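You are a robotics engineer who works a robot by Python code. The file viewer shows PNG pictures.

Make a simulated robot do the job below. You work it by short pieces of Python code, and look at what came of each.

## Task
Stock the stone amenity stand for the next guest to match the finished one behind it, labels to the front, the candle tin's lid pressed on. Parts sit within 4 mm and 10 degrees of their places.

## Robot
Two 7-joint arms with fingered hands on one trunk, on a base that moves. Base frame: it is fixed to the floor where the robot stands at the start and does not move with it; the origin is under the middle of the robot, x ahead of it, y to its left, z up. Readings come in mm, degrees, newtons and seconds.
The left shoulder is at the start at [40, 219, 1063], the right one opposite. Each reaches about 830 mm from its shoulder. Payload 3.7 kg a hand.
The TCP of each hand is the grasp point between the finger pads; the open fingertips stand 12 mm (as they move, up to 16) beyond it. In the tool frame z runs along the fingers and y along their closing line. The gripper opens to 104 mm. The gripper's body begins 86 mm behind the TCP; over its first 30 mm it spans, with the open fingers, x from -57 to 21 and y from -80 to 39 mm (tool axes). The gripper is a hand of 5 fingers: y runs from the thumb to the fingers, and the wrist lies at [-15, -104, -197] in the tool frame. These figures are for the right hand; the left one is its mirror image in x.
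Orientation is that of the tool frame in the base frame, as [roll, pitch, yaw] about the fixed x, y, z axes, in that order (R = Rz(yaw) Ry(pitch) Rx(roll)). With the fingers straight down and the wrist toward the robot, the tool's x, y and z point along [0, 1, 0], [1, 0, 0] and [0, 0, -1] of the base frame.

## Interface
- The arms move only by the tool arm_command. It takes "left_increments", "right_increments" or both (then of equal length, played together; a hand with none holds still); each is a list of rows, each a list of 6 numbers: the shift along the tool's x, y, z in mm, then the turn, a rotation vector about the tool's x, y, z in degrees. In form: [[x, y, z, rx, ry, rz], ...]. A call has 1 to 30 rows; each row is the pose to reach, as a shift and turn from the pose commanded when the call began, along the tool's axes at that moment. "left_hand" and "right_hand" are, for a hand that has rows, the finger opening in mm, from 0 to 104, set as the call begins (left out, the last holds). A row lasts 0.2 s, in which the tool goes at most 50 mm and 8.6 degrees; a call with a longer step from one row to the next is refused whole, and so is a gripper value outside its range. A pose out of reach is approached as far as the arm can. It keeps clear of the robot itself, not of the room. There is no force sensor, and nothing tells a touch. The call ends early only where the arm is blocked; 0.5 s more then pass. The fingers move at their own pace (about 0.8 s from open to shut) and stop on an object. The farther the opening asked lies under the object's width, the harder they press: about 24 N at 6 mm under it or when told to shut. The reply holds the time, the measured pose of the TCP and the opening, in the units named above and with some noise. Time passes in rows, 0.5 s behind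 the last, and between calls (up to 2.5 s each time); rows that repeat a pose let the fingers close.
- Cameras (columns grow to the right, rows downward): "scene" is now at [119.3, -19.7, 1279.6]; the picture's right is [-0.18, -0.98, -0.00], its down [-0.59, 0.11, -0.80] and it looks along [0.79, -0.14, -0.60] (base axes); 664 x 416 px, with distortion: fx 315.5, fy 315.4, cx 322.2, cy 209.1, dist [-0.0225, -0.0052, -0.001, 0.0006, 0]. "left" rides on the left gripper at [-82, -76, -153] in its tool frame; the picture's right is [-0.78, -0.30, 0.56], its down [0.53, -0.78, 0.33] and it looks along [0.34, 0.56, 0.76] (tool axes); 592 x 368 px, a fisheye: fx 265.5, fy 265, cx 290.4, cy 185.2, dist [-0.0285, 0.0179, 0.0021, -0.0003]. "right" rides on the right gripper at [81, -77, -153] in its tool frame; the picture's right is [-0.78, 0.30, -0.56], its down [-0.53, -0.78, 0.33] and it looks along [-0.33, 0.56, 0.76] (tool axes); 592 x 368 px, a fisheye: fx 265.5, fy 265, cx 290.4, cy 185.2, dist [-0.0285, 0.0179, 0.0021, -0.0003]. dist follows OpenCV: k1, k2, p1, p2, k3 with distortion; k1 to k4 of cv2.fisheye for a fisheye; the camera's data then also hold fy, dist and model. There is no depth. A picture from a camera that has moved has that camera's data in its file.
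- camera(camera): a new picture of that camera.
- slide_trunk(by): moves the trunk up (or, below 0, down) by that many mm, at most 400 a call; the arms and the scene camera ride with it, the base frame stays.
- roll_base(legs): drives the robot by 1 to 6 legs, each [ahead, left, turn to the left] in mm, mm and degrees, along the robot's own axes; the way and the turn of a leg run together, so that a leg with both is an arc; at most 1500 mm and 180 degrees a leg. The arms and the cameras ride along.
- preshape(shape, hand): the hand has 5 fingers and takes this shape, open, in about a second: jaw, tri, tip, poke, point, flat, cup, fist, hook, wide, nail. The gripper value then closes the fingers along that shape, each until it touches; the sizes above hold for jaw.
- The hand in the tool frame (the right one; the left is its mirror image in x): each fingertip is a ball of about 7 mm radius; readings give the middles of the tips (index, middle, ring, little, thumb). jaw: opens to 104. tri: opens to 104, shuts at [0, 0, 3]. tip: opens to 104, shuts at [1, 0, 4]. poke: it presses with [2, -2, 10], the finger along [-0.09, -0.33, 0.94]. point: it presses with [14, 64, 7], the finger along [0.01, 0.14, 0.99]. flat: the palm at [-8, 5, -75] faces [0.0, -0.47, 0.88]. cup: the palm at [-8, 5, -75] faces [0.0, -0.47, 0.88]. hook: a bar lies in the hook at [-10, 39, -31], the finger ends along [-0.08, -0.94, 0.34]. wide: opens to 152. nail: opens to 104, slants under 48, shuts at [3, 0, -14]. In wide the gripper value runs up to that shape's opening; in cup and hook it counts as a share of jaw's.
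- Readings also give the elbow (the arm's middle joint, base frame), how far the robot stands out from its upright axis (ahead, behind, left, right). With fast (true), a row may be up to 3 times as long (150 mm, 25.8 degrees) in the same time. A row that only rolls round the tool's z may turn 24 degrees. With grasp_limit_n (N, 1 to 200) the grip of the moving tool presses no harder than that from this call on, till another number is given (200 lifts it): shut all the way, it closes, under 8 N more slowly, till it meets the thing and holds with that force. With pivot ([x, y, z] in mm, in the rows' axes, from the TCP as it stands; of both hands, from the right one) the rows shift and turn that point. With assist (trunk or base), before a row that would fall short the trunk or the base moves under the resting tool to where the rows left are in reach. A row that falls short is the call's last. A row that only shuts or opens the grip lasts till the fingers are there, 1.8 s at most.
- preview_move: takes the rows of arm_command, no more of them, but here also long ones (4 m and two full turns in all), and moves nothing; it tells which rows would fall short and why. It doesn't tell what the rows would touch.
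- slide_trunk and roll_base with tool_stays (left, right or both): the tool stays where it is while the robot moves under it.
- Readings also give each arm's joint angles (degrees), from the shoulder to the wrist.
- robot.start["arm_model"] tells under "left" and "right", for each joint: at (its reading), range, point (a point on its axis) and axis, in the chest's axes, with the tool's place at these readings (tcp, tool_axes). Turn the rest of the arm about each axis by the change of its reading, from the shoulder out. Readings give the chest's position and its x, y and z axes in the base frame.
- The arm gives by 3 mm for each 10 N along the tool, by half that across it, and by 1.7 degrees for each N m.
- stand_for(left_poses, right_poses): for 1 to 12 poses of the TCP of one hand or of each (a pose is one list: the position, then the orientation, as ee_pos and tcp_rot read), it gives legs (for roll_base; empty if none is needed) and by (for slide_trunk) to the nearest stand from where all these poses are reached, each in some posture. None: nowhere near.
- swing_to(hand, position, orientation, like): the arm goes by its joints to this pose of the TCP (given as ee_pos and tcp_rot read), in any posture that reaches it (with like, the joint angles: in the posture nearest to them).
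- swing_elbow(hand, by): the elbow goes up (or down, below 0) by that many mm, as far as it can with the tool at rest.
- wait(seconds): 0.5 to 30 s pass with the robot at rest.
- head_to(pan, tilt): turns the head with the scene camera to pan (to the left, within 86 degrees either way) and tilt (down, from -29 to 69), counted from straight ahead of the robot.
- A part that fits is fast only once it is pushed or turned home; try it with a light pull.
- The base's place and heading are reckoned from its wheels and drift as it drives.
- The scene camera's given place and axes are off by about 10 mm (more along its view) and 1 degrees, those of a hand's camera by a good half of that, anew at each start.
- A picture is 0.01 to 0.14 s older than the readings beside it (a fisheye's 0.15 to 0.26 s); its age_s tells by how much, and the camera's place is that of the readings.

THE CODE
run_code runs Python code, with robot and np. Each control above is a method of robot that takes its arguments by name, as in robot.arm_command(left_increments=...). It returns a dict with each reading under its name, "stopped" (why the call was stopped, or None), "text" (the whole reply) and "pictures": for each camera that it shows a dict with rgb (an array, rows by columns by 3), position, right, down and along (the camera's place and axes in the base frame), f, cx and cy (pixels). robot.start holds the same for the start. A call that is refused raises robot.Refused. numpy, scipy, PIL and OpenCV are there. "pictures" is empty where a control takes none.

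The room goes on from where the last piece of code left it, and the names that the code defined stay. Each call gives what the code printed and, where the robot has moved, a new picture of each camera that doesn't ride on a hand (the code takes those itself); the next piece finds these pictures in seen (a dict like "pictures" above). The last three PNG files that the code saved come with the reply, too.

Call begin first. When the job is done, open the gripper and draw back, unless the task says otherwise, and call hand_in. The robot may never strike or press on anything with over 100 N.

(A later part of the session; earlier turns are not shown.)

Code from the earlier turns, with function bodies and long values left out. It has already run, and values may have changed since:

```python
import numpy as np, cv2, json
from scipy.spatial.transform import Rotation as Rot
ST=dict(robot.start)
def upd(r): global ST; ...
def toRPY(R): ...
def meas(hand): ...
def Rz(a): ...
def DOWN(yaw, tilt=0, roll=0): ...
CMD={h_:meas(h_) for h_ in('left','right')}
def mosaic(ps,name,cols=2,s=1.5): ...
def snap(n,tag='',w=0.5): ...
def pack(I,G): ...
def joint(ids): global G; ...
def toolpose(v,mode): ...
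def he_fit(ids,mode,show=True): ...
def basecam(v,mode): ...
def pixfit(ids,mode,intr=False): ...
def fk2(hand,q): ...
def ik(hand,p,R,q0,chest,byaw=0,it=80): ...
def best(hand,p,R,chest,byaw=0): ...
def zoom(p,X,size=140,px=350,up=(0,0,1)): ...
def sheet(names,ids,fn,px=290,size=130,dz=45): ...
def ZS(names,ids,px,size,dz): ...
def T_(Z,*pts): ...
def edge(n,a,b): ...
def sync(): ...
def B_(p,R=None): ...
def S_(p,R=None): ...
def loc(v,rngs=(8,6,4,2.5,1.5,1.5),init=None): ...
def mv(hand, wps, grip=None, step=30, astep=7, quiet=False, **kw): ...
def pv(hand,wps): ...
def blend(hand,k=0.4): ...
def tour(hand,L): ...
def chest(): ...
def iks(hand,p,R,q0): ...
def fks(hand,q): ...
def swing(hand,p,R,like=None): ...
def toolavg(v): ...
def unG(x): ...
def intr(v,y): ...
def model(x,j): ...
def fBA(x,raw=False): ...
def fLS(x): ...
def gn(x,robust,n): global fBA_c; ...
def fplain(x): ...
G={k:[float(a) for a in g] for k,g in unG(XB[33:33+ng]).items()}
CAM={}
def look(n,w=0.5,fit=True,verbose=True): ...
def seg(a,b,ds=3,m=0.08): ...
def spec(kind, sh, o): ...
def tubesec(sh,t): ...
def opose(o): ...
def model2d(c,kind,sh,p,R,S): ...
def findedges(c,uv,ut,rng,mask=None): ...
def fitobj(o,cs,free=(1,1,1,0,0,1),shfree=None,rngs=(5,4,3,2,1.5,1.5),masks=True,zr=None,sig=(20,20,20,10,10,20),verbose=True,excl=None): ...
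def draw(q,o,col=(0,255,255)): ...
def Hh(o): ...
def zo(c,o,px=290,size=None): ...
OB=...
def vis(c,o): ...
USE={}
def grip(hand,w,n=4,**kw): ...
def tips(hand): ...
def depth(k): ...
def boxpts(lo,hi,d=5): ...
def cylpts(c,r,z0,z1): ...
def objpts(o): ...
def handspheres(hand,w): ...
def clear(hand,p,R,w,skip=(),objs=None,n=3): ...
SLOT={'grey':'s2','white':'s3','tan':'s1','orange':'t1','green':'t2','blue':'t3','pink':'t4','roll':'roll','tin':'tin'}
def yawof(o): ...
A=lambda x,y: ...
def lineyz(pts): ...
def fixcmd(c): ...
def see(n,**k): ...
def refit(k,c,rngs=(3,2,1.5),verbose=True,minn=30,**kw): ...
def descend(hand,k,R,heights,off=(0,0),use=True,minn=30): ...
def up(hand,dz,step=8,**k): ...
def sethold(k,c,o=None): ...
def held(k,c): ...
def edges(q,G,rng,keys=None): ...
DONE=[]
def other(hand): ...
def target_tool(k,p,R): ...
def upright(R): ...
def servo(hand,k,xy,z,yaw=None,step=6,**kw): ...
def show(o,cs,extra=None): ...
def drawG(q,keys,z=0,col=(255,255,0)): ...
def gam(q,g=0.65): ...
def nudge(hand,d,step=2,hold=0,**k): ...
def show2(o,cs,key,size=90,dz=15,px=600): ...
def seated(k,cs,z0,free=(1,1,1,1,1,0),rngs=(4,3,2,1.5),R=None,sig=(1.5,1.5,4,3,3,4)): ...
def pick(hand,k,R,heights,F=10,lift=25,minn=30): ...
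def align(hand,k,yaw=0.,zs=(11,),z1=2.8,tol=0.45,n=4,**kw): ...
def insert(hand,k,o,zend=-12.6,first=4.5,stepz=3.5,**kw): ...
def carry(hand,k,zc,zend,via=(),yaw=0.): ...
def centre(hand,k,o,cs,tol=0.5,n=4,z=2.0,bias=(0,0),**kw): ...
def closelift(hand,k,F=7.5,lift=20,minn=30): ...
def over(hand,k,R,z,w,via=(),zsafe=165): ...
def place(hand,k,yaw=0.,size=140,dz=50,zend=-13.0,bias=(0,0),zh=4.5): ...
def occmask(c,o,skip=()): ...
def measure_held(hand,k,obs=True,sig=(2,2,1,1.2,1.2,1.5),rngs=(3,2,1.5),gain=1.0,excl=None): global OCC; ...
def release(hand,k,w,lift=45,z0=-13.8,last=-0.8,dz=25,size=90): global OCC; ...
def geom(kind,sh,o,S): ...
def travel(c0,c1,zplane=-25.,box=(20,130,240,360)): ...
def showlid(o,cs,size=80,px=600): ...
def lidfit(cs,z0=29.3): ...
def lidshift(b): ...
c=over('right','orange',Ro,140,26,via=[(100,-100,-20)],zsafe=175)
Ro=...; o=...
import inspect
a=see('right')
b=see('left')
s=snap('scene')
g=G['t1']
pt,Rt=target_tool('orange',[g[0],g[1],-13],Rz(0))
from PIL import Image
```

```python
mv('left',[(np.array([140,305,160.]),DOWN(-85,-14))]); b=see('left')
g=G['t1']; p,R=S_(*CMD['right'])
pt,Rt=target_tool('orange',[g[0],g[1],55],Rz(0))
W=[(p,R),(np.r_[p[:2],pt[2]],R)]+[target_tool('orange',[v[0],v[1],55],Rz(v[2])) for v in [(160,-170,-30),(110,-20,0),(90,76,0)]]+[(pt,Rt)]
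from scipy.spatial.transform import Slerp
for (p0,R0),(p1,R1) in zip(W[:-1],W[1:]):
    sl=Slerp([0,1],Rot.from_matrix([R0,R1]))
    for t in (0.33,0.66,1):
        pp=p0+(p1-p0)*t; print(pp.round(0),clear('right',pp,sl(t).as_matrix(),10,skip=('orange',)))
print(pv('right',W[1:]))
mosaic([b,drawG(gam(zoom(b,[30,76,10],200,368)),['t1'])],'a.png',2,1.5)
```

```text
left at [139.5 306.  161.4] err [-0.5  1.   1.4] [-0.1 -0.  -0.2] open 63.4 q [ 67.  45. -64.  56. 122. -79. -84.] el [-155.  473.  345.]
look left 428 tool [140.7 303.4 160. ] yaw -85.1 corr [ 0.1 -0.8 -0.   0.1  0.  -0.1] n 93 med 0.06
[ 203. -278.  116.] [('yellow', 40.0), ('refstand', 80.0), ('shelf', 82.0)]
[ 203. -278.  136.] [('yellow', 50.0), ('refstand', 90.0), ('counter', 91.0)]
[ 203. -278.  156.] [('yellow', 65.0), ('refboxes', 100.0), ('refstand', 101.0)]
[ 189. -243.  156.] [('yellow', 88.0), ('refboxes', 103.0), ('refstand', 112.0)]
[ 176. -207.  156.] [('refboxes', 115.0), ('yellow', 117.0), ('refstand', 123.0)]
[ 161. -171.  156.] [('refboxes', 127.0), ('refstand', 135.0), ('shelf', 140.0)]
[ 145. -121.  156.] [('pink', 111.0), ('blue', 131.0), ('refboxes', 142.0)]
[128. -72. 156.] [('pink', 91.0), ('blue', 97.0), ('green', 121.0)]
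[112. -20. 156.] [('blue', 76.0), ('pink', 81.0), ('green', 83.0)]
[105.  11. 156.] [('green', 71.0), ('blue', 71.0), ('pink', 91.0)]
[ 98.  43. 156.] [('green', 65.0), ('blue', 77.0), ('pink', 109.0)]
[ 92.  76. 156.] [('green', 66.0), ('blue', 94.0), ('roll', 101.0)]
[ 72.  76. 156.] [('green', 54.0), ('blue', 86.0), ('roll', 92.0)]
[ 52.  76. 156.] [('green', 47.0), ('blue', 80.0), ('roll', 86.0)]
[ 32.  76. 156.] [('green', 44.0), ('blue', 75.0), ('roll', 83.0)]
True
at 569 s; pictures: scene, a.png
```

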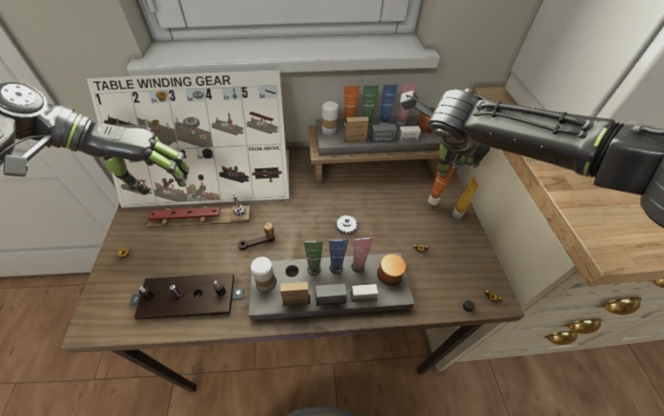

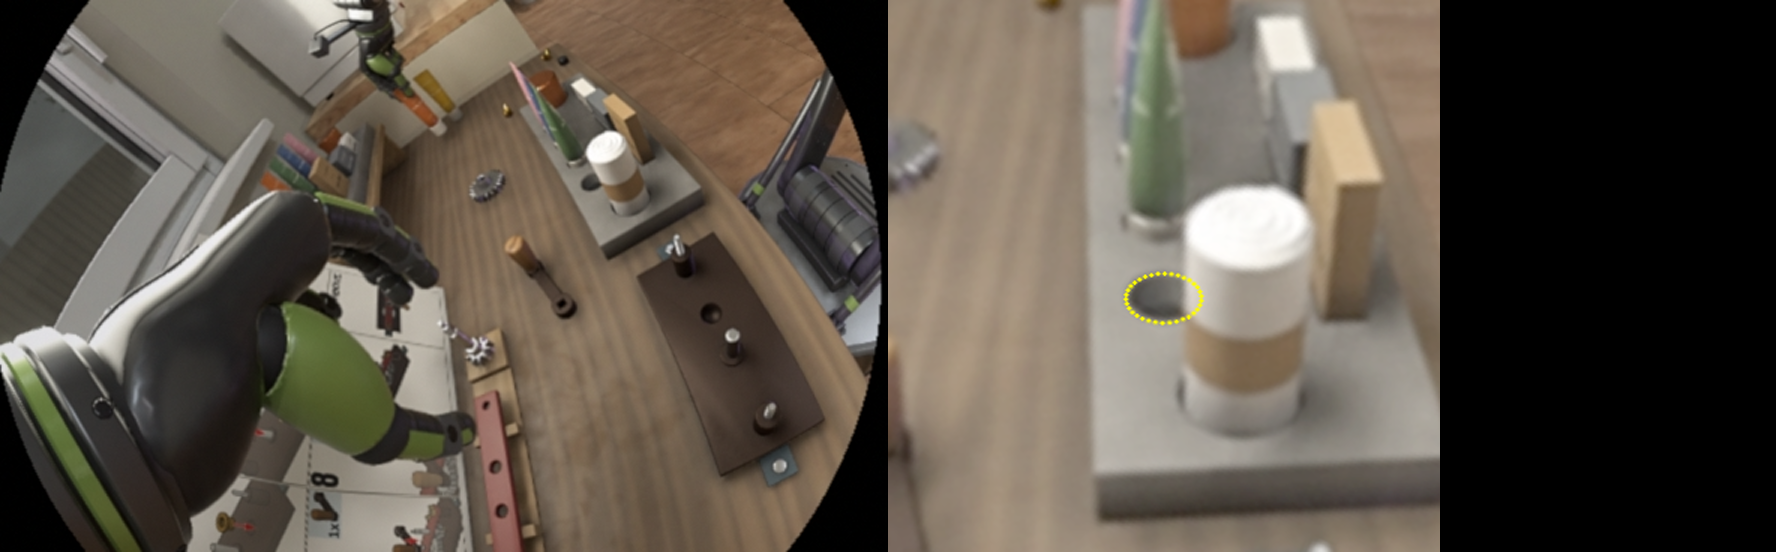

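```python
P=np.array([175,300,165.]); Rr=DOWN(-88,-14); print(pv('left',[(P,Rr)]),clear('left',P,Rr,63))
mv('left',[(P,Rr)]); b=see('left')
a=see('right')
ok=carry('right','orange',55,25,via=[(160,-170,-30),(110,-20,0),(90,76,0)]); print(ok)
o,cs=measure_held('right','orange',rngs=(5,4,3,2,1.5),sig=(3,3,1,2,2,3)); show2(o,cs,'t1',size=170,dz=40)
mosaic(cs,'b.png',2,1.5)
```

```text
True [('shaft', 117.0), ('poster', 130.0), ('redbar', 146.0)]
left at [175.3 303.1 165. ] err [0.3 3.1 0. ] [-0.3 -0.   0. ] open 63.4 q [ 73.  33. -64.  34. 120. -88. -93.] el [-110.  421.  359.]
look left 429 tool [174.7 300.9 164.4] yaw -88.0 corr [-0.1 -2.  -0.4  0.  -0.1 -0. ] n 93 med 0.08
look right 430 tool [ 203.9 -277.7   96.1] yaw -52.0 corr [0. 0. 0. 0. 0. 0.] n 0 med -1.00
right at [ 31.4  77.1 128.5] err [-0.5  1.4  2.1] [-0.1  0.2 -0.1] open 2.9 q [  81.   13. -101.  108.   39.  -88.  102.] el [ -61. -230.  377.]
True
  orange bottom [28.6 77.2 27.9] rpy [ 0.2  1.  -2.5] | vs hold [-1.8  0.2  0.5] sd [0.2 0.2 0.3 0.2 0.1 0.8] tool [ 32.3  76.8 128.8] open 2.9
at 577 s; pictures: scene, a.png, b.png
```

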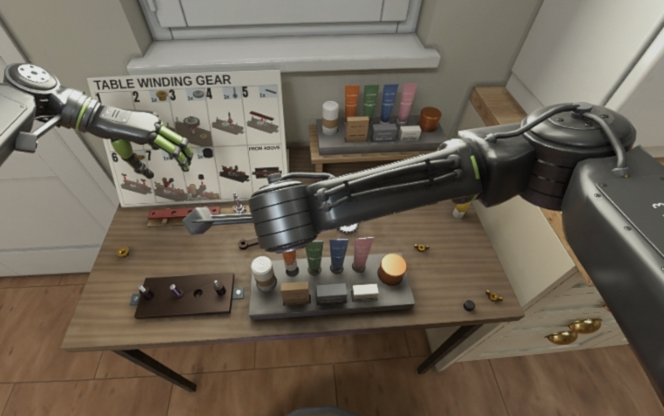

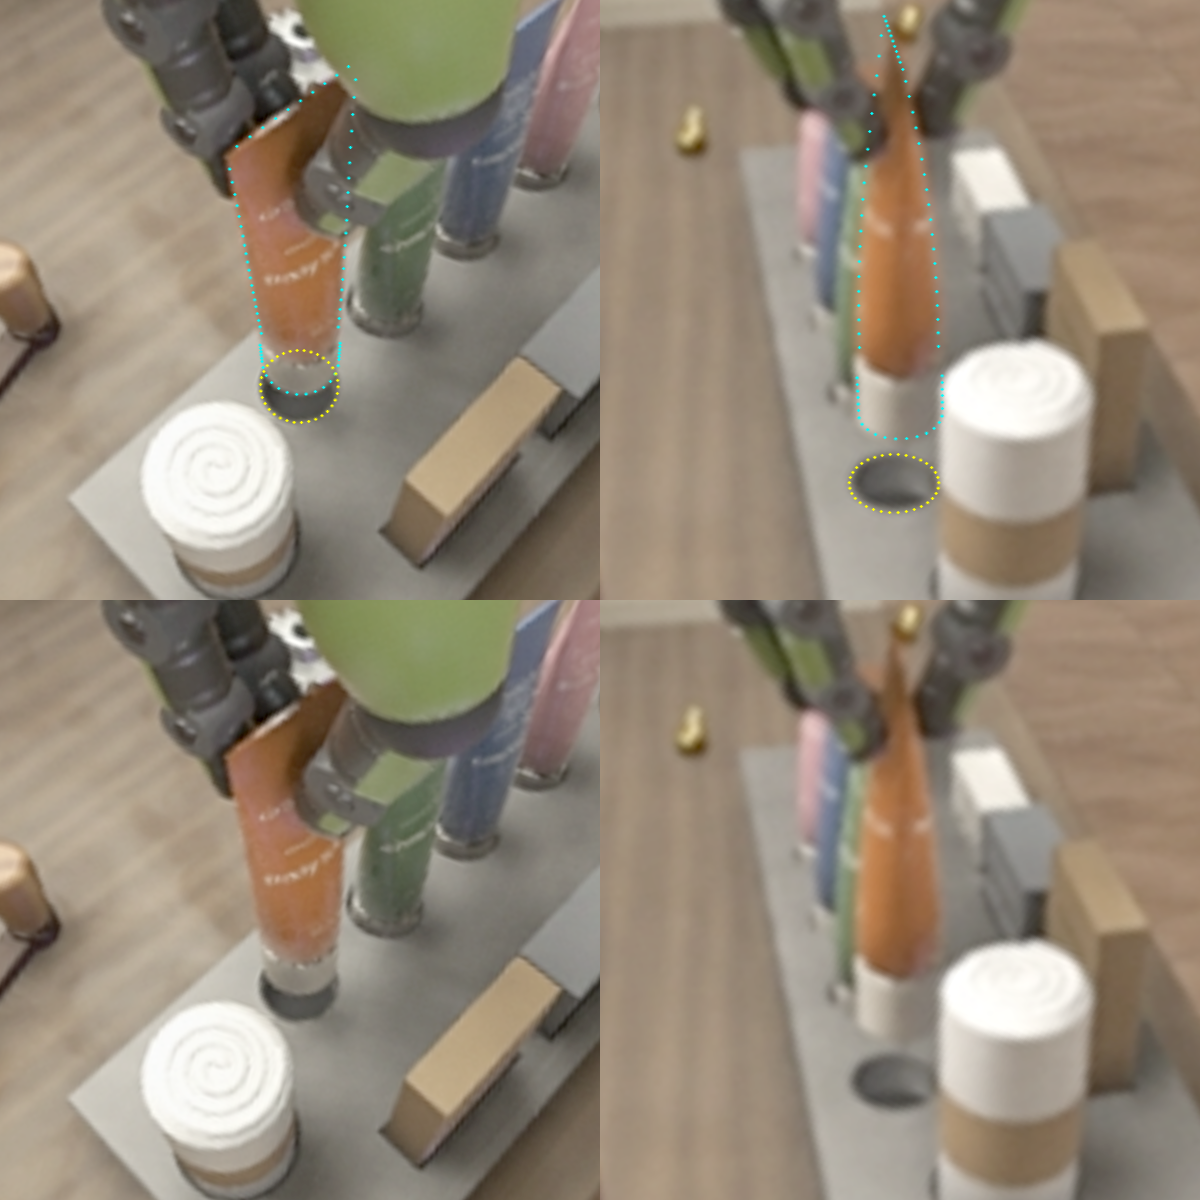

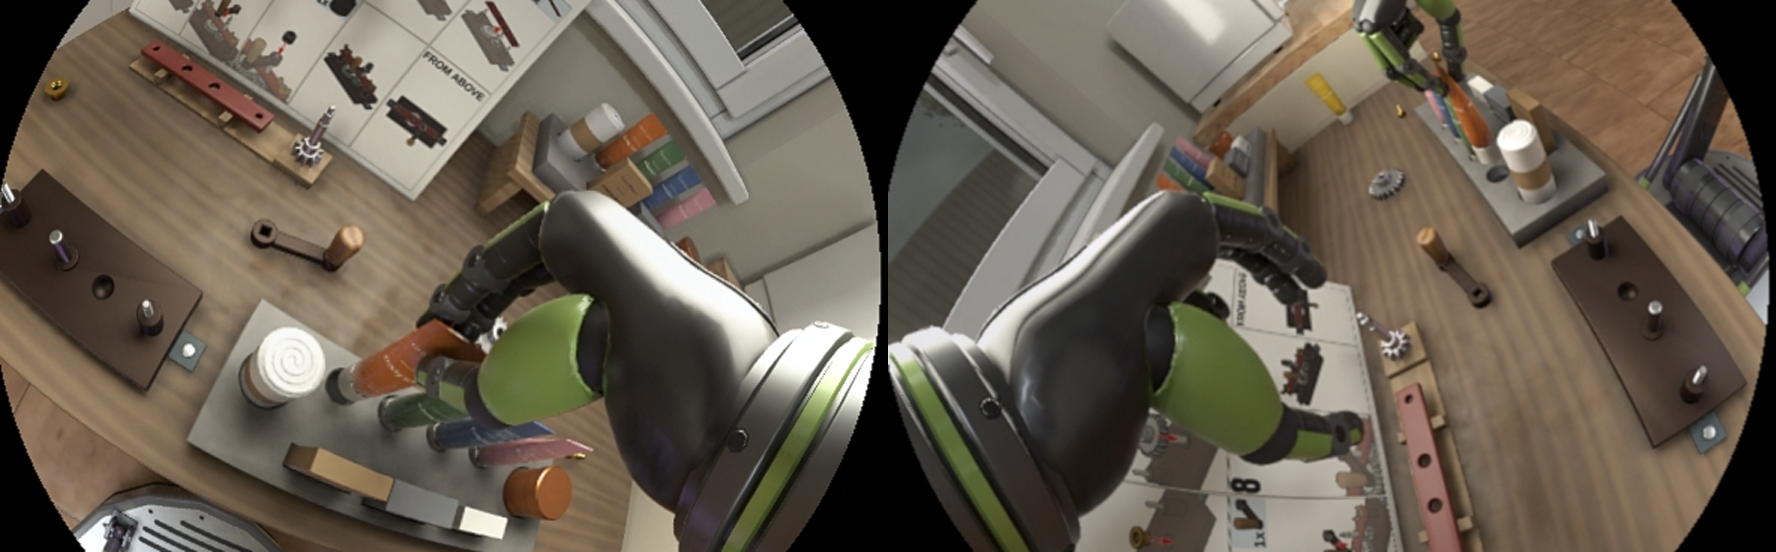

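```python
o,cs=place('right','orange',size=170,dz=45)
```

```text
orange bottom [28.6 77.4 27.7] rpy [ 0.2  0.9 -3.3] | vs hold [0.  0.2 0.1] sd [0.1 0.2 0.3 0.2 0.1 0.7] tool [ 32.3  76.8 128.5] open 2.9
  orange bottom [29.3 77.2 13.1] rpy [0.9 0.4 1. ] | vs hold [ 0.1  1.6 -0.3] sd [0.1 0.2 0.3 0.2 0.1 0.7] tool [ 31.6  75.7 114.2] open 3.0
  orange bottom [32.6 76.   5.7] rpy [0.1 0.  0.4] | vs hold [-0.3 -0.2 -0.4] sd [0.1 0.2 0.3 0.2 0.1 0.9] tool [ 33.7  76.  107.2] open 3.0
  orange bottom [30.8 75.8  4.8] rpy [0.2 0.  0.5] | vs hold [ 0.2  0.1 -0.4] sd [0.2 0.2 0.3 0.2 0.1 0.7] tool [ 31.7  75.8 106.7] open 3.0
lateral error [ 0.4 -0.2]
  orange bottom [29.2 75.8 -3.8] rpy [0.1 1.  0.8] | vs hold [-1.6  0.2  0.3] sd [0.3 0.3 0.5 0.2 0.3 0.7] tool [31.7 75.5 97.8] open 3.0
  orange bottom [29.5 76.  -6.3] rpy [0.  0.2 0.7] | vs hold [-0.1  0.3  0.6] sd [0.3 0.3 0.4 0.2 0.2 0.7] tool [31.6 75.6 94.8] open 2.3
  orange bottom [29.3 76.4 -9.7] rpy [0.2 0.9 0.6] | vs hold [-0.9  0.6  0.5] sd [0.3 0.4 0.5 0.3 0.3 0.9] tool [32.2 75.4 91.1] open 2.4
  orange bottom [ 29.3  76.2 -11. ] rpy [ 0.2  0.3 -0.5] | vs hold [0.2 0.2 1. ] sd [0.4 0.4 0.4 0.2 0.2 0.6] tool [31.7 75.2 89. ] open 3.2
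  orange bottom [ 29.   76.6 -11.8] rpy [0.5 1.4 0.8] | vs hold [-1.5  0.3  0.1] sd [0.3 0.3 0.3 0.2 0.2 0.8] tool [32.8 75.3 88.6] open 3.7
not following: lag 2.3
at 589 s; pictures: scene, a.png
```

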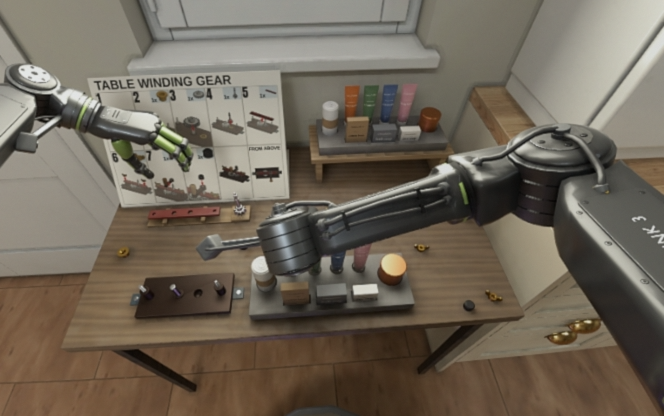

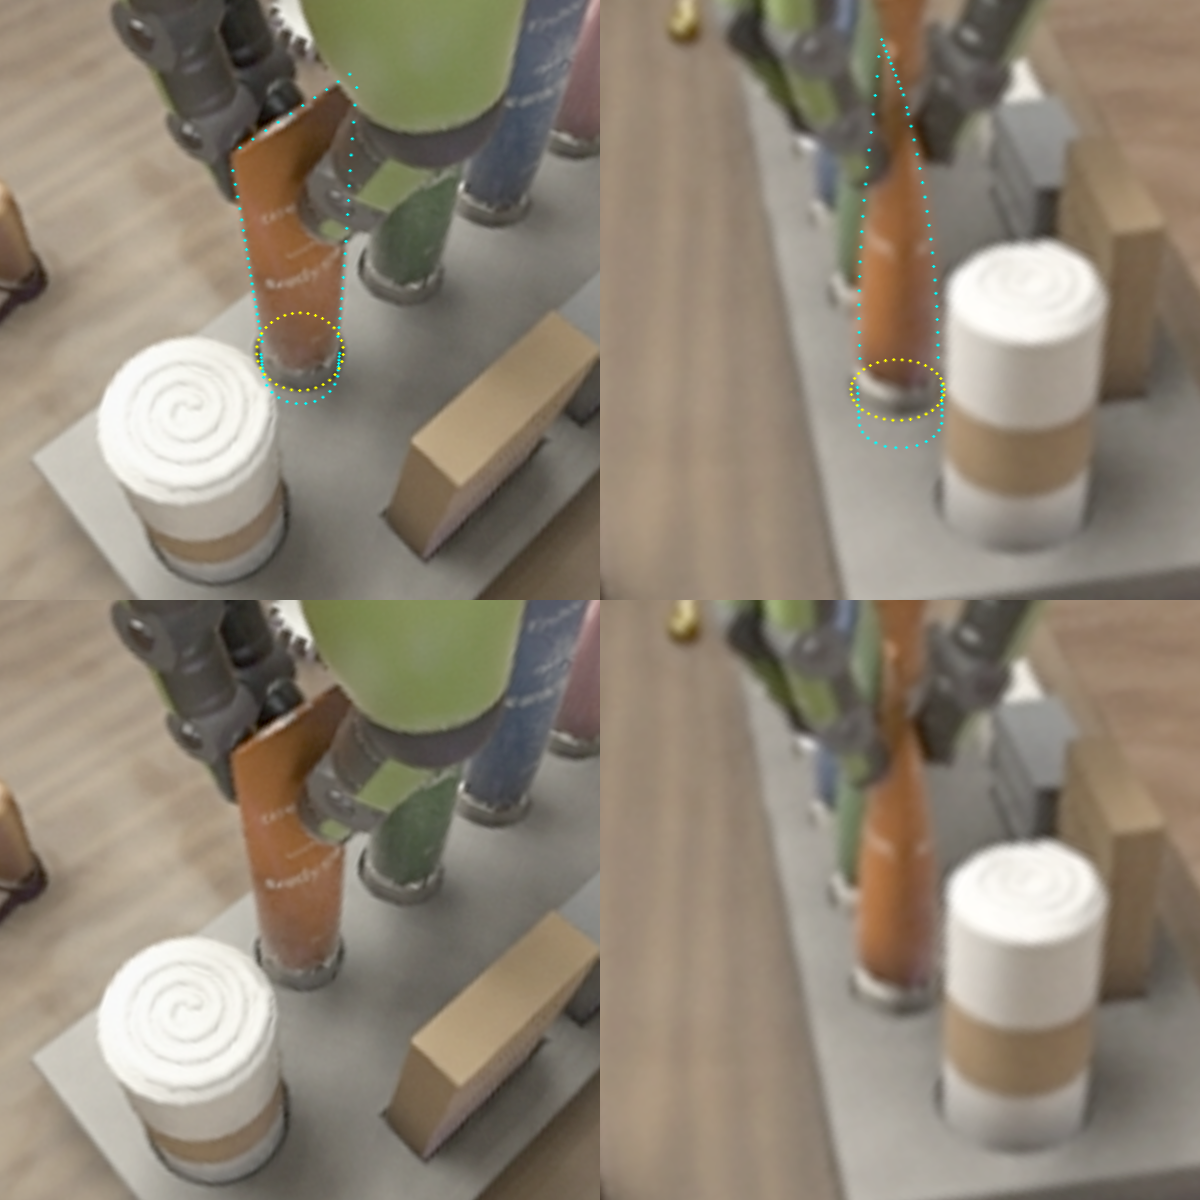

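```python
nudge('right',[-0.8,0.3,0],step=1)
release('right','orange',26,dz=50,size=170,last=-0.5,lift=55)
```

```text
open 26.2
look right 451 tool [ 31.6  75.1 140.4] yaw 2.2 corr [ 1.  -0.4 -0.2 -0.  -0.1  0.1] n 45 med 0.05
look left 452 tool [174.2 301.4 164.5] yaw -88.0 corr [-0.6 -1.6 -0.2 -0.   0.  -0.1] n 79 med 0.08
orange p [ 30.2  75.9 -11.6] rpy [-0.1 -0.2  0.3] sh [ 12.5 119.   17.9  11.4   2.2  16. ] n 96 med 0.17 sd [0.4 0.4 0.4 0.3 0.2 0.6]
off centre [-0.2 -0. ]
at 594 s; pictures: scene, a.png
```

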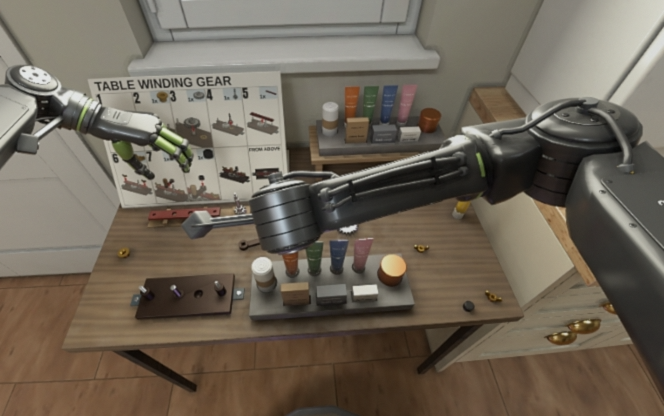

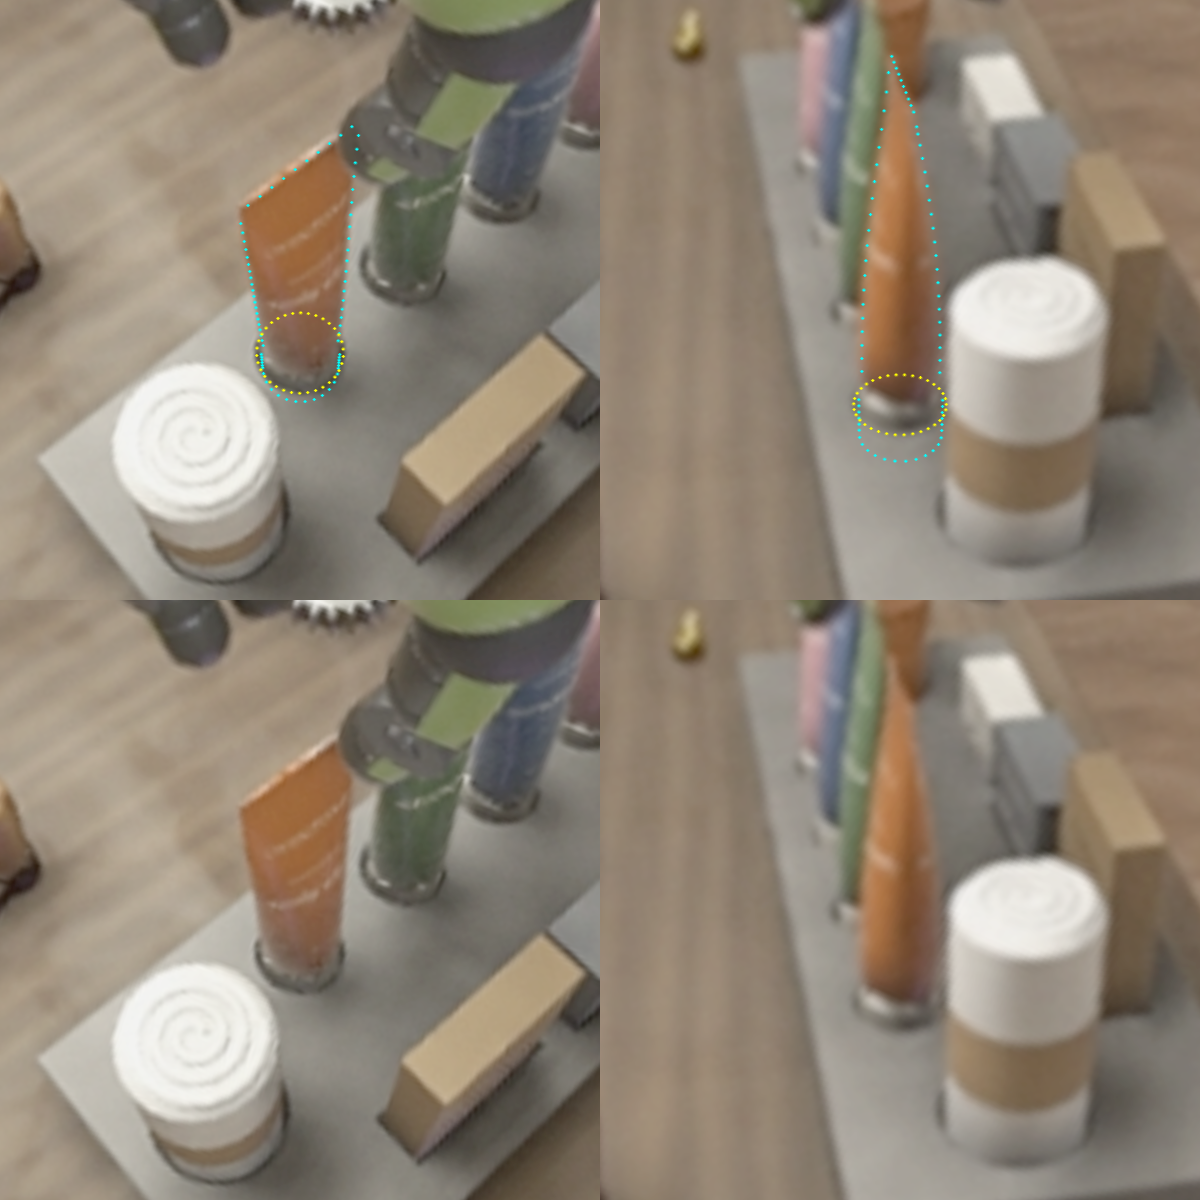

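```python
up('right',50,step=20)
for k in DONE: print(k,OB[k]['p'],toRPY(OB[k]['R']))
print('base in stand',S_(np.array([158.8,9.8,0.])), 'scene cam',snap('scene')['position'])
cr=np.array([81,-77,-153.]); al=np.array([-.33,.56,.76])
for P,yaw,tilt in [([-90,-130,170],-20,15),([-110,-150,130],-10,20),([-110,-100,120],0,30),([-100,-60,150],0,20),([-120,-150,100],0,25),([-110,-130,100],10,30)]:
    P=np.array(P,float); R=DOWN(yaw,tilt); print(P,yaw,tilt,'cam',(P+R@cr).round(0),(R@al).round(2),'wrist',(P+R@np.array([-15,-104,-197.])).round(0),pv('right',[(np.array([-60,-30,195.]),DOWN(0)),(P,R)]),clear('right',P,R,26))
```

```text
right at [ 31.7  75.6 191.9] err [0.2 0.6 1.5] [ 0.  -0.1 -0.1] open 26.2 q [ 87.  14. -96. 112.  45. -91.  98.] el [ -59. -232.  413.]
tin [   8.1 -123.9  -13.3] [0. 0. 0.]
grey [-32.7   0.7 -14.6] [-0.4 -0.4 -0.2]
roll [  7.4 128.7 -13.3] [0.6 0.6 0. ]
blue [ 29.9 -16.2 -14.1] [ 0.4  0.7 -1.2]
green [ 29.6  29.8 -11.6] [-0.4 -0.1 -0.3]
white [-34.1 -64.4 -14.6] [-0.4  1.8 -0.4]
lid [   8.2 -124.    29.9] [ 1.  -0.2 -0. ]
pink [ 29.7 -61.6 -15.1] [1.6 0.6 3. ]
tan [-32.   67.8 -13.8] [-0.5 -0.6 -0.4]
orange [ 30.2  75.9 -11.6] [-0.1 -0.2  0.3]
base in stand [-418.1   43.9 -734.9] scene cam [ 264.8  -26.1 1363.9]
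[ -90. -130.  170.] -20 15 cam [-95. -42. 338.] [ 0.2 -0.4 -0.9] wrist [-142. -127.  387.] True [('pink', 115.0), ('lid', 126.0), ('white', 135.0)]
[-110. -150.  130.] -10 20 cam [-116.  -67.  300.] [ 0.2 -0.4 -0.9] wrist [-142. -160.  351.] True [('lid', 102.0), ('white', 112.0), ('pink', 115.0)]
[-110. -100.  120.] 0 30 cam [-100.  -19.  291.] [ 0.1 -0.3 -0.9] wrist [-102. -115.  343.] True [('pink', 86.0), ('white', 86.0), ('lid', 89.0)]
[-100.  -60.  150.] 0 20 cam [-120.   21.  320.] [ 0.3 -0.3 -0.9] wrist [-130.  -75.  371.] True [('pink', 96.0), ('blue', 98.0), ('grey', 107.0)]
[-120. -150.  100.] 0 25 cam [-125.  -69.  271.] [ 0.2 -0.3 -0.9] wrist [-131. -165.  322.] True [('lid', 84.0), ('white', 91.0), ('stand', 92.0)]
[-110. -130.  100.] 10 30 cam [-114.  -49.  271.] [ 0.2 -0.3 -0.9] wrist [ -99. -143.  323.] True [('lid', 73.0), ('white', 74.0), ('tin', 84.0)]
at 596 s; pictures: scene
```

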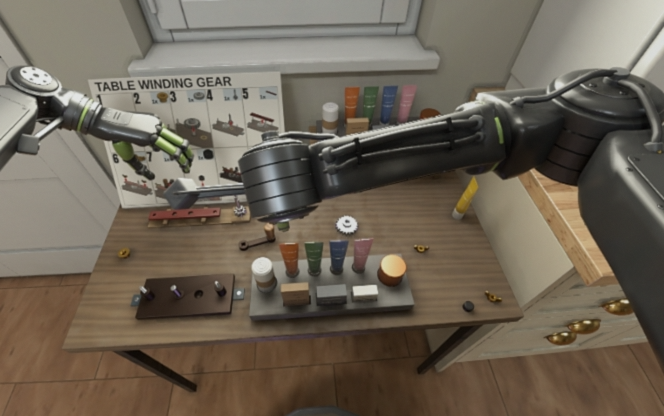

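```python
for P,yaw,tilt in [([-70,-150,150],0,-20),([-60,-170,150],20,-25),([-80,-190,120],25,-30),([-70,-190,110],35,-35),([-60,-200,100],40,-40),([-90,-120,120],10,-25)]:
    P=np.array(P,float); R=DOWN(yaw,tilt); print(P,yaw,tilt,'cam',(P+R@cr).round(0),(R@al).round(2),'wrist',(P+R@np.array([-15,-104,-197.])).round(0),pv('right',[(np.array([-30,-80,195.]),DOWN(0,-5)),(P,R)]),clear('right',P,R,26))
```

```text
[ -70. -150.  150.] 0 -20 cam [-195.  -69.  267.] [ 0.8 -0.3 -0.5] wrist [-235. -165.  300.] right hand would fall short: row 2 (row 2: joint 4 at its end (1 is at the shoulder); short by 82.0 mm and 13.0 degrees; the last pose is in reach with the trunk moved by -350.0 mm; with assist the robot looks for a place from which the rows are in reach) [('pink', 105.0), ('lid', 112.0), ('tin', 126.0)]
[ -60. -170.  150.] 20 -25 cam [-214. -140.  256.] [ 0.9 -0.  -0.5] wrist [-222. -245.  285.] right hand would fall short: row 2 (row 2: joint 4 at its end (1 is at the shoulder); short by 94.0 mm and 25.0 degrees; the last pose is in reach with the trunk moved by 50.0 mm; with assist the robot looks for a place from which the rows are in reach) [('pink', 110.0), ('lid', 114.0), ('tin', 128.0)]
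[ -80. -190.  120.] 25 -30 cam [-244. -177.  214.] [ 0.9  0.1 -0.4] wrist [-245. -283.  239.] right hand would fall short: row 2 (row 2: joint 4 at its end (1 is at the shoulder); short by 132.0 mm and 32.0 degrees; another posture of the arm reaches the last pose; with assist the robot looks for a place from which the rows are in reach) [('lid', 101.0), ('stand', 112.0), ('tin', 114.0)]
[ -70. -190.  110.] 35 -35 cam [-240. -210.  191.] [ 0.9  0.2 -0.3] wrist [-224. -316.  212.] right hand would fall short: row 2 (row 2: joint 4 at its end (1 is at the shoulder); short by 134.0 mm and 42.0 degrees; another posture of the arm reaches the last pose; with assist the robot looks for a place from which the rows are in reach) [('lid', 91.0), ('stand', 99.0), ('tin', 103.0)]
[ -60. -200.  100.] 40 -40 cam [-233. -239.  168.] [ 0.9  0.3 -0.2] wrist [-208. -344.  184.] right hand would fall short: row 2 (row 2: joint 4 at its end (1 is at the shoulder); short by 145.0 mm and 48.0 degrees; another posture of the arm reaches the last pose; with assist the robot looks for a place from which the rows are in reach) [('counter', 79.0), ('lid', 84.0), ('stand', 92.0)]
[ -90. -120.  120.] 10 -25 cam [-236.  -64.  226.] [ 0.9 -0.2 -0.5] wrist [-262. -166.  255.] right hand would fall short: row 2 (row 2: joint 4 at its end (1 is at the shoulder); short by 94.0 mm and 20.0 degrees; the last pose is in reach with the trunk moved by 50.0 mm; with assist the robot looks for a place from which the rows are in reach) [('lid', 93.0), ('white', 97.0), ('pink', 102.0)]
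at 596 s; pictures: scene
```

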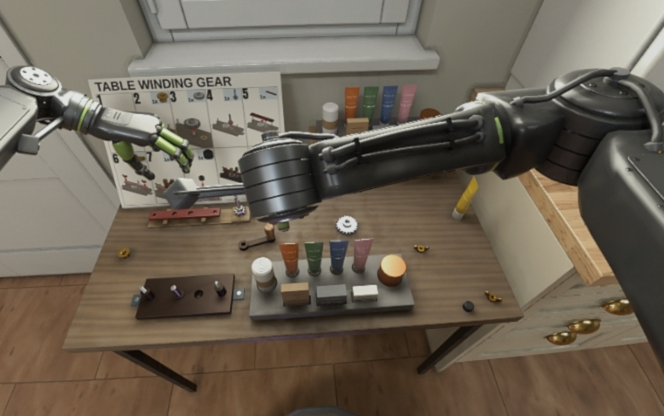

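```python
SV=[]
OCC=[OB[j] for j in DONE]
for P,yaw,tilt in [([-20,-40,190],0,0),([-70,-100,160],0,0),([-60,-210,150],10,0)]:
    P=np.array(P,float); R=DOWN(yaw,tilt); t=pv('right',[(P,R)]); cl=clear('right',P,R,26); print(t,cl)
    if t is True and cl[0][1]>45:
        mv('right',[(P,R)]); SV.append(see('right'))
b=see('left')
mosaic(SV+[b],'a.png',2,1.5)
```

```text
True [('blue', 79.0), ('pink', 80.0), ('green', 87.0)]
right at [-18.9 -39.4 190.7] err [1.1 0.6 0.7] [ 0.1 -0.   0.1] open 26.2 q [ 86.  37. -96. 134.  46. -92.  98.] el [-105. -347.  409.]
look right 454 tool [-19.9 -39.6 191.1] yaw 0.2 corr [-0.6  0.4  0.4  0.1  0.   0. ] n 54 med 0.07
right hand would fall short: row 1 (row 1: joint 4 at its end (1 is at the shoulder); short by 12.0 mm and 0.0 degrees; the last pose is in reach with the trunk moved by 50.0 mm; with assist the robot looks for a place from which the rows are in reach) [('pink', 90.0), ('blue', 103.0), ('lid', 115.0)]
True [('lid', 117.0), ('tin', 130.0), ('pink', 134.0)]
right at [ -61.1 -208.8  149.7] err [-1.1  1.2 -0.3] [ 0.1  0.2 -0.6] open 26.2 q [  80.   82. -101.  143.   37.  -59.   67.] el [-310. -487.  413.]
look right 455 tool [ -61.  -208.3  150.2] yaw 9.4 corr [-0.4  0.9 -0.2 -0.  -0.1  0. ] n 69 med 0.06
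look left 456 tool [173.9 300.2 164.8] yaw -88.0 corr [ 0.2 -1.5 -0.4  0.  -0.1  0. ] n 76 med 0.07
at 600 s; pictures: scene, a.png
```

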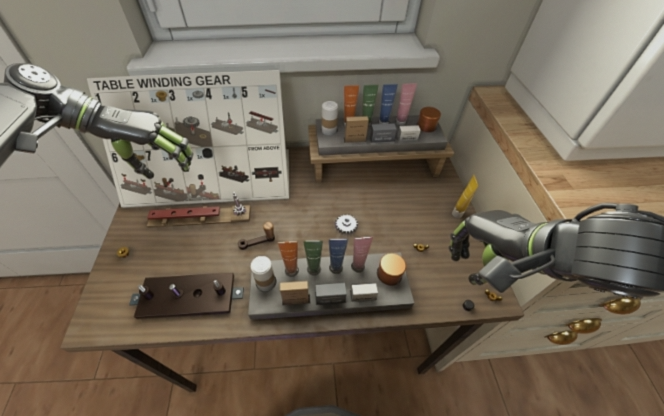

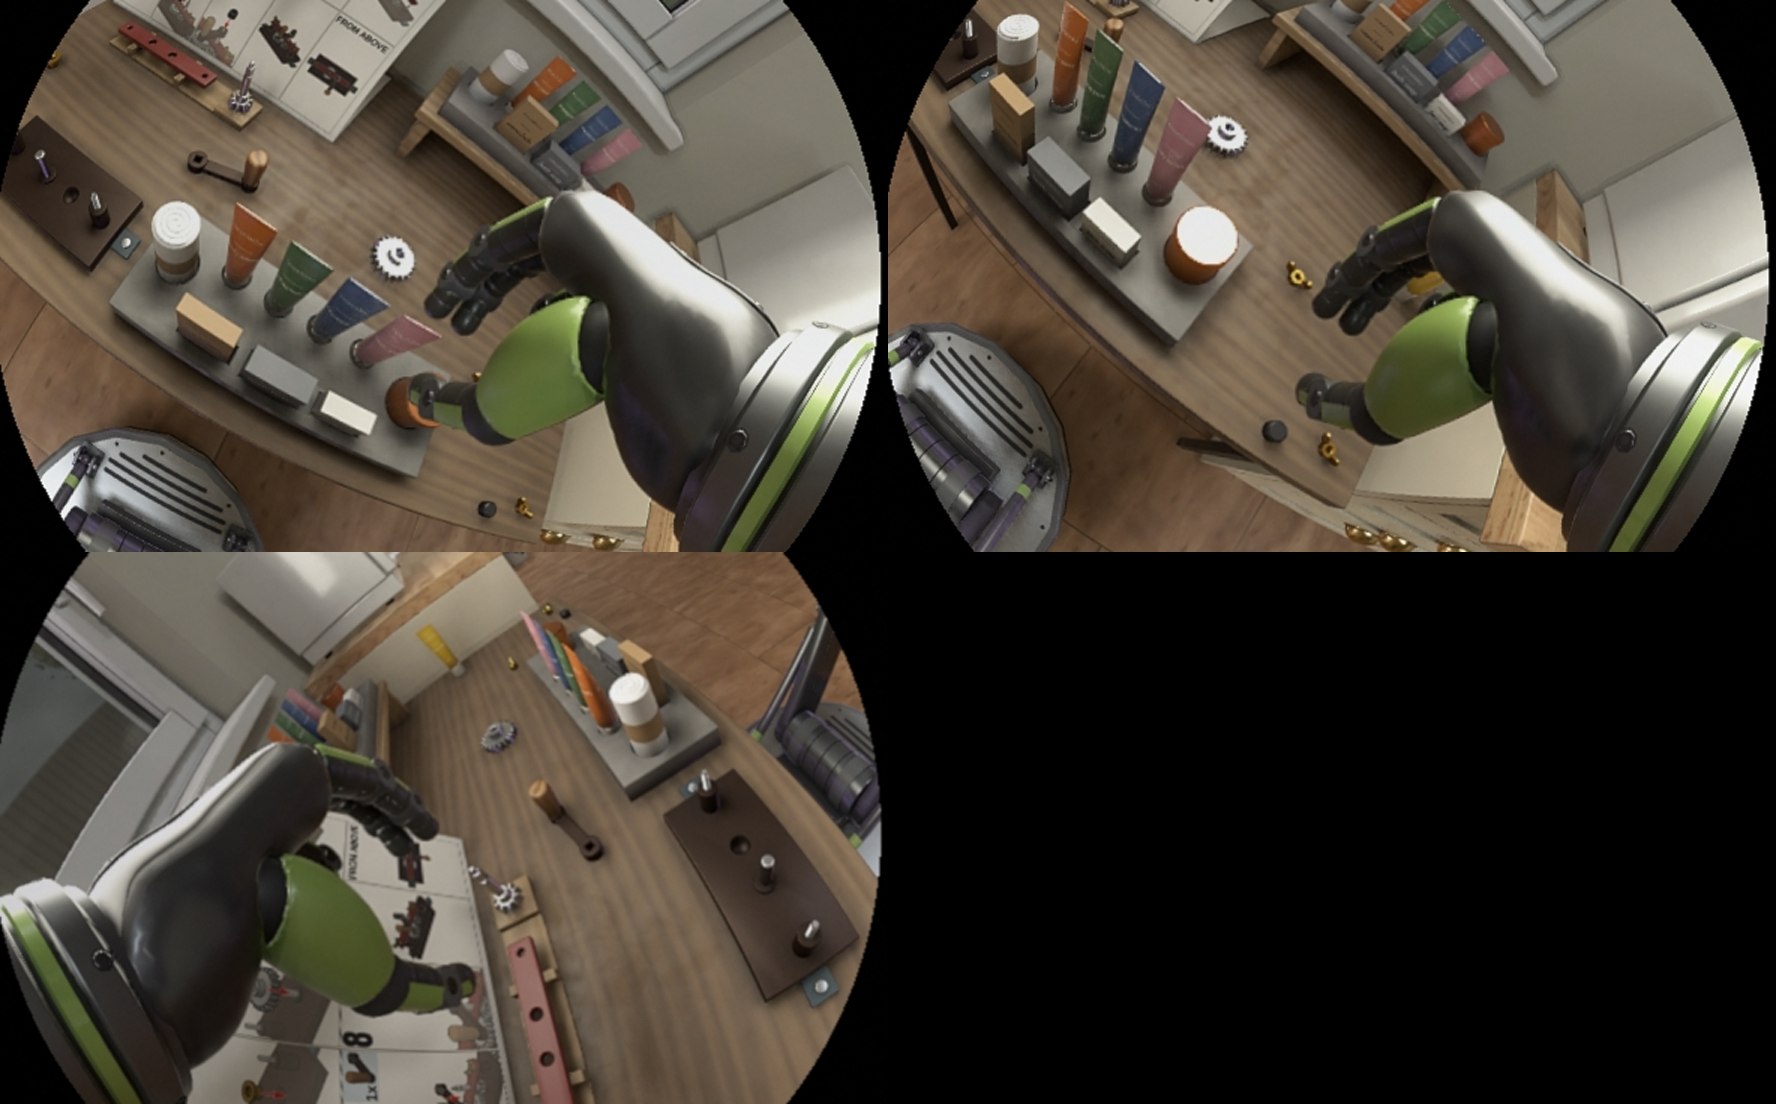

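```python
W=[(np.array([130,300,200.]),DOWN(-75,-10)),(np.array([20,270,200.]),DOWN(-30,-5))]
print(pv('left',W),[clear('left',p,R,63) for p,R in W])
if pv('left',W) is True: mv('left',W); b=see('left'); SV.append(b)
W=[(np.array([-30,-190,190.]),DOWN(10,0))]
print(pv('right',W))
if pv('right',W) is True: mv('right',W)
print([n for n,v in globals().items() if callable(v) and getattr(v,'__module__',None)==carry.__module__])
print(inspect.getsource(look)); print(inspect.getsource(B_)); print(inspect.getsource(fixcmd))
print({k:v for k,v in ST.items() if k not in ('pictures','text')})
```

```text
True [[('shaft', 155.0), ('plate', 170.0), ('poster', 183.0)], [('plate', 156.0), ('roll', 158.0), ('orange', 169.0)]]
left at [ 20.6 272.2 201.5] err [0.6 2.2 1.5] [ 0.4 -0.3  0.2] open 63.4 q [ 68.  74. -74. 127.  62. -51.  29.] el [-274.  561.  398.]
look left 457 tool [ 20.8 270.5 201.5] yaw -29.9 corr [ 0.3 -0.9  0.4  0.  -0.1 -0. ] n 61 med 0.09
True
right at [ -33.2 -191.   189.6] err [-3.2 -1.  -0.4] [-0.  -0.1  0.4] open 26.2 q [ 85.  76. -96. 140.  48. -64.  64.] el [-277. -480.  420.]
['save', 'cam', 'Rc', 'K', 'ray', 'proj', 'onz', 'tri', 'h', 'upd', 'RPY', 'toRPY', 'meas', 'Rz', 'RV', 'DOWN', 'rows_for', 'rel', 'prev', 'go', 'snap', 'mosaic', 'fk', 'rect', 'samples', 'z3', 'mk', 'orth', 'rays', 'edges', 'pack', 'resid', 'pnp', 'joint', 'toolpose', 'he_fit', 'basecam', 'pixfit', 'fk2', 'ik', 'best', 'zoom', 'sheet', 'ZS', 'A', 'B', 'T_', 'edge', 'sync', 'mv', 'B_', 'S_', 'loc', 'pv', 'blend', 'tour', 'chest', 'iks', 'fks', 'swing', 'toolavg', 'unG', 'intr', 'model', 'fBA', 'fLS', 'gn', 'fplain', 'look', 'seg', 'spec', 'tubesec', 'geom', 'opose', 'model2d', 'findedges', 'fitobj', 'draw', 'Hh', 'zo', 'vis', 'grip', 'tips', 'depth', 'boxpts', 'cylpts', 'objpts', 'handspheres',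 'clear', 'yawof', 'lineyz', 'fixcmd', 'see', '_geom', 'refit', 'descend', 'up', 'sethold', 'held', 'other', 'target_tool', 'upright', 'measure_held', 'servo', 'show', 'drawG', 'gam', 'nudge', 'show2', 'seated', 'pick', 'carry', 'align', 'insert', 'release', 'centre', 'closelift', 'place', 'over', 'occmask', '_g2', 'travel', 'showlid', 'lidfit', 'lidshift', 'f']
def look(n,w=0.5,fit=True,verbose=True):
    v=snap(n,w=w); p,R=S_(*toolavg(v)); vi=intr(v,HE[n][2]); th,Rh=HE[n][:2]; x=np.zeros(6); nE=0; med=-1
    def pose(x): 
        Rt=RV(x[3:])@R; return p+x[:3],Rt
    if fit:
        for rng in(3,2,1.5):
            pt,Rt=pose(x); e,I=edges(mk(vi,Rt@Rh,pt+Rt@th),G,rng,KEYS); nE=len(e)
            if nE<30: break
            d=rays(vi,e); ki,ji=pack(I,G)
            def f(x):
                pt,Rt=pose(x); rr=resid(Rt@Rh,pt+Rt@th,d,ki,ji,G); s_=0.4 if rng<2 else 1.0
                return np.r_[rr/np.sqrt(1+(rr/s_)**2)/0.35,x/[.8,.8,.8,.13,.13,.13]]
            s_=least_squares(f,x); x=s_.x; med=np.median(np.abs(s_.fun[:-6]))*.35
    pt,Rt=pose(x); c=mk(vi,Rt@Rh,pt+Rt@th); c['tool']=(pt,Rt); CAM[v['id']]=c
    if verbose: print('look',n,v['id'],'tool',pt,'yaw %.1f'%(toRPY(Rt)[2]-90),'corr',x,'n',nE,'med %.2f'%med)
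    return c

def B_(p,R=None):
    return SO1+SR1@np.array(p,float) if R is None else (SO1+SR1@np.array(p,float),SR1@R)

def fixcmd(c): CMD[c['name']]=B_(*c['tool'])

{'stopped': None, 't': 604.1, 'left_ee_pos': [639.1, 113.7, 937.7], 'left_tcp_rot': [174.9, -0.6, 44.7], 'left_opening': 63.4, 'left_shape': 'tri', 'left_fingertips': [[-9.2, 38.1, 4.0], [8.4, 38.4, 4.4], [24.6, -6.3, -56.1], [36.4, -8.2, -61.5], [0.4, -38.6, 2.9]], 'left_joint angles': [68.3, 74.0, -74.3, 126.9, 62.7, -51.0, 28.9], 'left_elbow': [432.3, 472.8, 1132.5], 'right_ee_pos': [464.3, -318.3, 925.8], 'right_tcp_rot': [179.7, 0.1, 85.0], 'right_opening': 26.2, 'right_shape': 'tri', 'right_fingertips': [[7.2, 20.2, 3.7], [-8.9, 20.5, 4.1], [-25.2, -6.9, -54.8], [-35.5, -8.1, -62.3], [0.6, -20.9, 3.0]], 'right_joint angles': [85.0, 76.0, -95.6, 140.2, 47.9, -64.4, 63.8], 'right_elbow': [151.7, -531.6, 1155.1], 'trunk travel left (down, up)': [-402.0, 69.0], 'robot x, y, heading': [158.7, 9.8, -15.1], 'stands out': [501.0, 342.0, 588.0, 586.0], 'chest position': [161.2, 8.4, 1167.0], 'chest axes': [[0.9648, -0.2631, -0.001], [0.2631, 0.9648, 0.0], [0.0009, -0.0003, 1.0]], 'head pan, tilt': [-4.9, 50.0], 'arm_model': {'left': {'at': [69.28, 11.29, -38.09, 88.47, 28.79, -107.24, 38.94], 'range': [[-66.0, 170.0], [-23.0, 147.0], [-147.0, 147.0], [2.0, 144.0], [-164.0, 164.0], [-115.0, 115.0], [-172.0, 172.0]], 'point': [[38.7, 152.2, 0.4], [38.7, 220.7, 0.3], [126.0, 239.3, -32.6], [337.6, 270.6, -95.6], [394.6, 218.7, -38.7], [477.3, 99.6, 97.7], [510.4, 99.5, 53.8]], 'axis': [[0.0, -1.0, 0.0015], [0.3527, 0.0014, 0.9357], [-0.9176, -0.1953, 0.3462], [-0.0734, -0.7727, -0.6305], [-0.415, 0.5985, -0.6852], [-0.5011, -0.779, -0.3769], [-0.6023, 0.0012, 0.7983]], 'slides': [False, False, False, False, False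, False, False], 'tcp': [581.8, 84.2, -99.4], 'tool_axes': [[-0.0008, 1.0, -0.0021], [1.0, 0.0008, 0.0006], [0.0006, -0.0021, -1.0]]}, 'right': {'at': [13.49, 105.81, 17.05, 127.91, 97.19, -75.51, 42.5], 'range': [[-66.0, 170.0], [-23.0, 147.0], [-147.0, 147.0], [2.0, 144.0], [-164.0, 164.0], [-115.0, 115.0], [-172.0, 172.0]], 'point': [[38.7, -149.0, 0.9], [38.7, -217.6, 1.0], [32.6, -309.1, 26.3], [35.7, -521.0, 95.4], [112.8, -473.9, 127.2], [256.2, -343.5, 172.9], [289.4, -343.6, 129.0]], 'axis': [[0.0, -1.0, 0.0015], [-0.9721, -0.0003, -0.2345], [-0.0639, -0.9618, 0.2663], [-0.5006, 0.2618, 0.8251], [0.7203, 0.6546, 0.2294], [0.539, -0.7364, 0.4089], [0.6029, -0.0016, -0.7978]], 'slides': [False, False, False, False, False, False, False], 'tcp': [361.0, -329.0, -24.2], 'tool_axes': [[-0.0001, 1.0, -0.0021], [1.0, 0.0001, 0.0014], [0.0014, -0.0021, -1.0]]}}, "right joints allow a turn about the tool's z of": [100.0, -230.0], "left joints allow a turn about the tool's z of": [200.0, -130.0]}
at 604 s; pictures: scene
```

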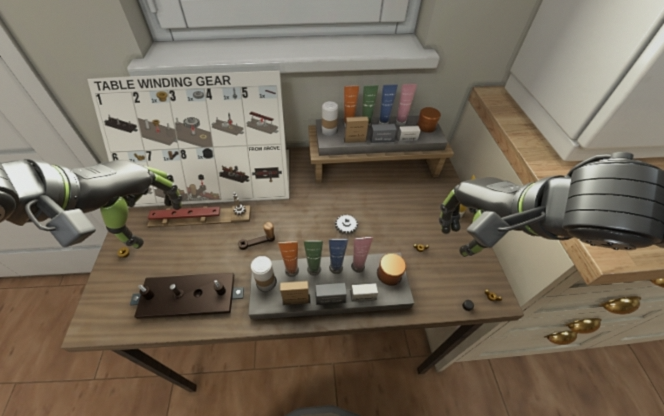

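```python
cs=SV+[CAM[456]]
for k in ['orange','green','blue','pink','tan','grey','white','roll']:
    o=OB[k]
    for c_ in cs: c_['mask']=occmask(c_,o)
    print(k,end=': ')
    seated(k,cs,-13.5,free=(1,1,1,1,1,o['kind']!='cyl'))
    print('   hole',np.round(G[SLOT[k]][:2],1))
r=robot.roll_base(legs=[[-150,0,0]]); upd(r); print(r['stopped'],r['robot x, y, heading'])
for h_ in ('left','right'): CMD[h_]=meas(h_); print(S_(*CMD[h_])[0])
```

```text
orange: orange p [ 30.1  75.9 -13. ] rpy [ 0.2 -0.1 -0.5] sh [ 12.5 119.   17.9  11.4   2.2  16. ] n 194 med 0.16 sd [0.3 0.3 0.3 0.2 0.2 0.5]
   hole [30.4 76. ]
green: green p [ 29.8  29.9 -12.6] rpy [ 0.2 -0.2 -1.9] sh [ 12.5 119.   17.9  11.4   2.2  16. ] n 177 med 0.17 sd [0.3 0.3 0.3 0.2 0.2 0.5]
   hole [30.4 30. ]
blue: blue p [ 30.2 -16.2 -13. ] rpy [ 0.1 -0.  -2.1] sh [ 12.5 119.   17.9  11.4   2.2  16. ] n 167 med 0.16 sd [0.3 0.2 0.3 0.2 0.2 0.5]
   hole [ 30.5 -16. ]
pink: pink p [ 30.4 -62.4 -12.4] rpy [-0.  -0.5  2.6] sh [ 12.5 119.   17.9  11.4   2.2  16. ] n 164 med 0.13 sd [0.3 0.3 0.3 0.2 0.2 0.6]
   hole [ 30.4 -61.9]
tan: tan p [-33.3  68.8 -13.6] rpy [0.2 0.3 0.3] sh [ 7.3 24.6 74.5] n 267 med 0.10 sd [0.3 0.3 0.1 0.2 0.2 0.2]
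   hole [-33.2  68. ]
grey: grey p [-33.3   1.1 -14.1] rpy [-0.1  0.2  0.4] sh [11.3 27.8 49.2] n 208 med 0.10 sd [0.3 0.3 0.2 0.4 0.4 0.2]
   hole [-33.2   1. ]
white: white p [-33.9 -63.9 -13.6] rpy [-0.5  1.4 -0. ] sh [ 9.6 23.4 40.8] n 210 med 0.11 sd [0.4 0.3 0.2 0.4 0.6 0.3]
   hole [-33.2 -63.8]
roll: roll p [  7.8 128.8 -13.1] rpy [0.6 0.1 0. ] sh [18.9 83.5] n 274 med 0.16 sd [0.2 0.3 0.1 0.2 0.2]
   hole [  8.4 127.9]
None [15.1, 51.1, -15.4]
[-131.2  269.5  201.5]
[-186.6 -190.6  190.1]
at 606 s; pictures: scene
```

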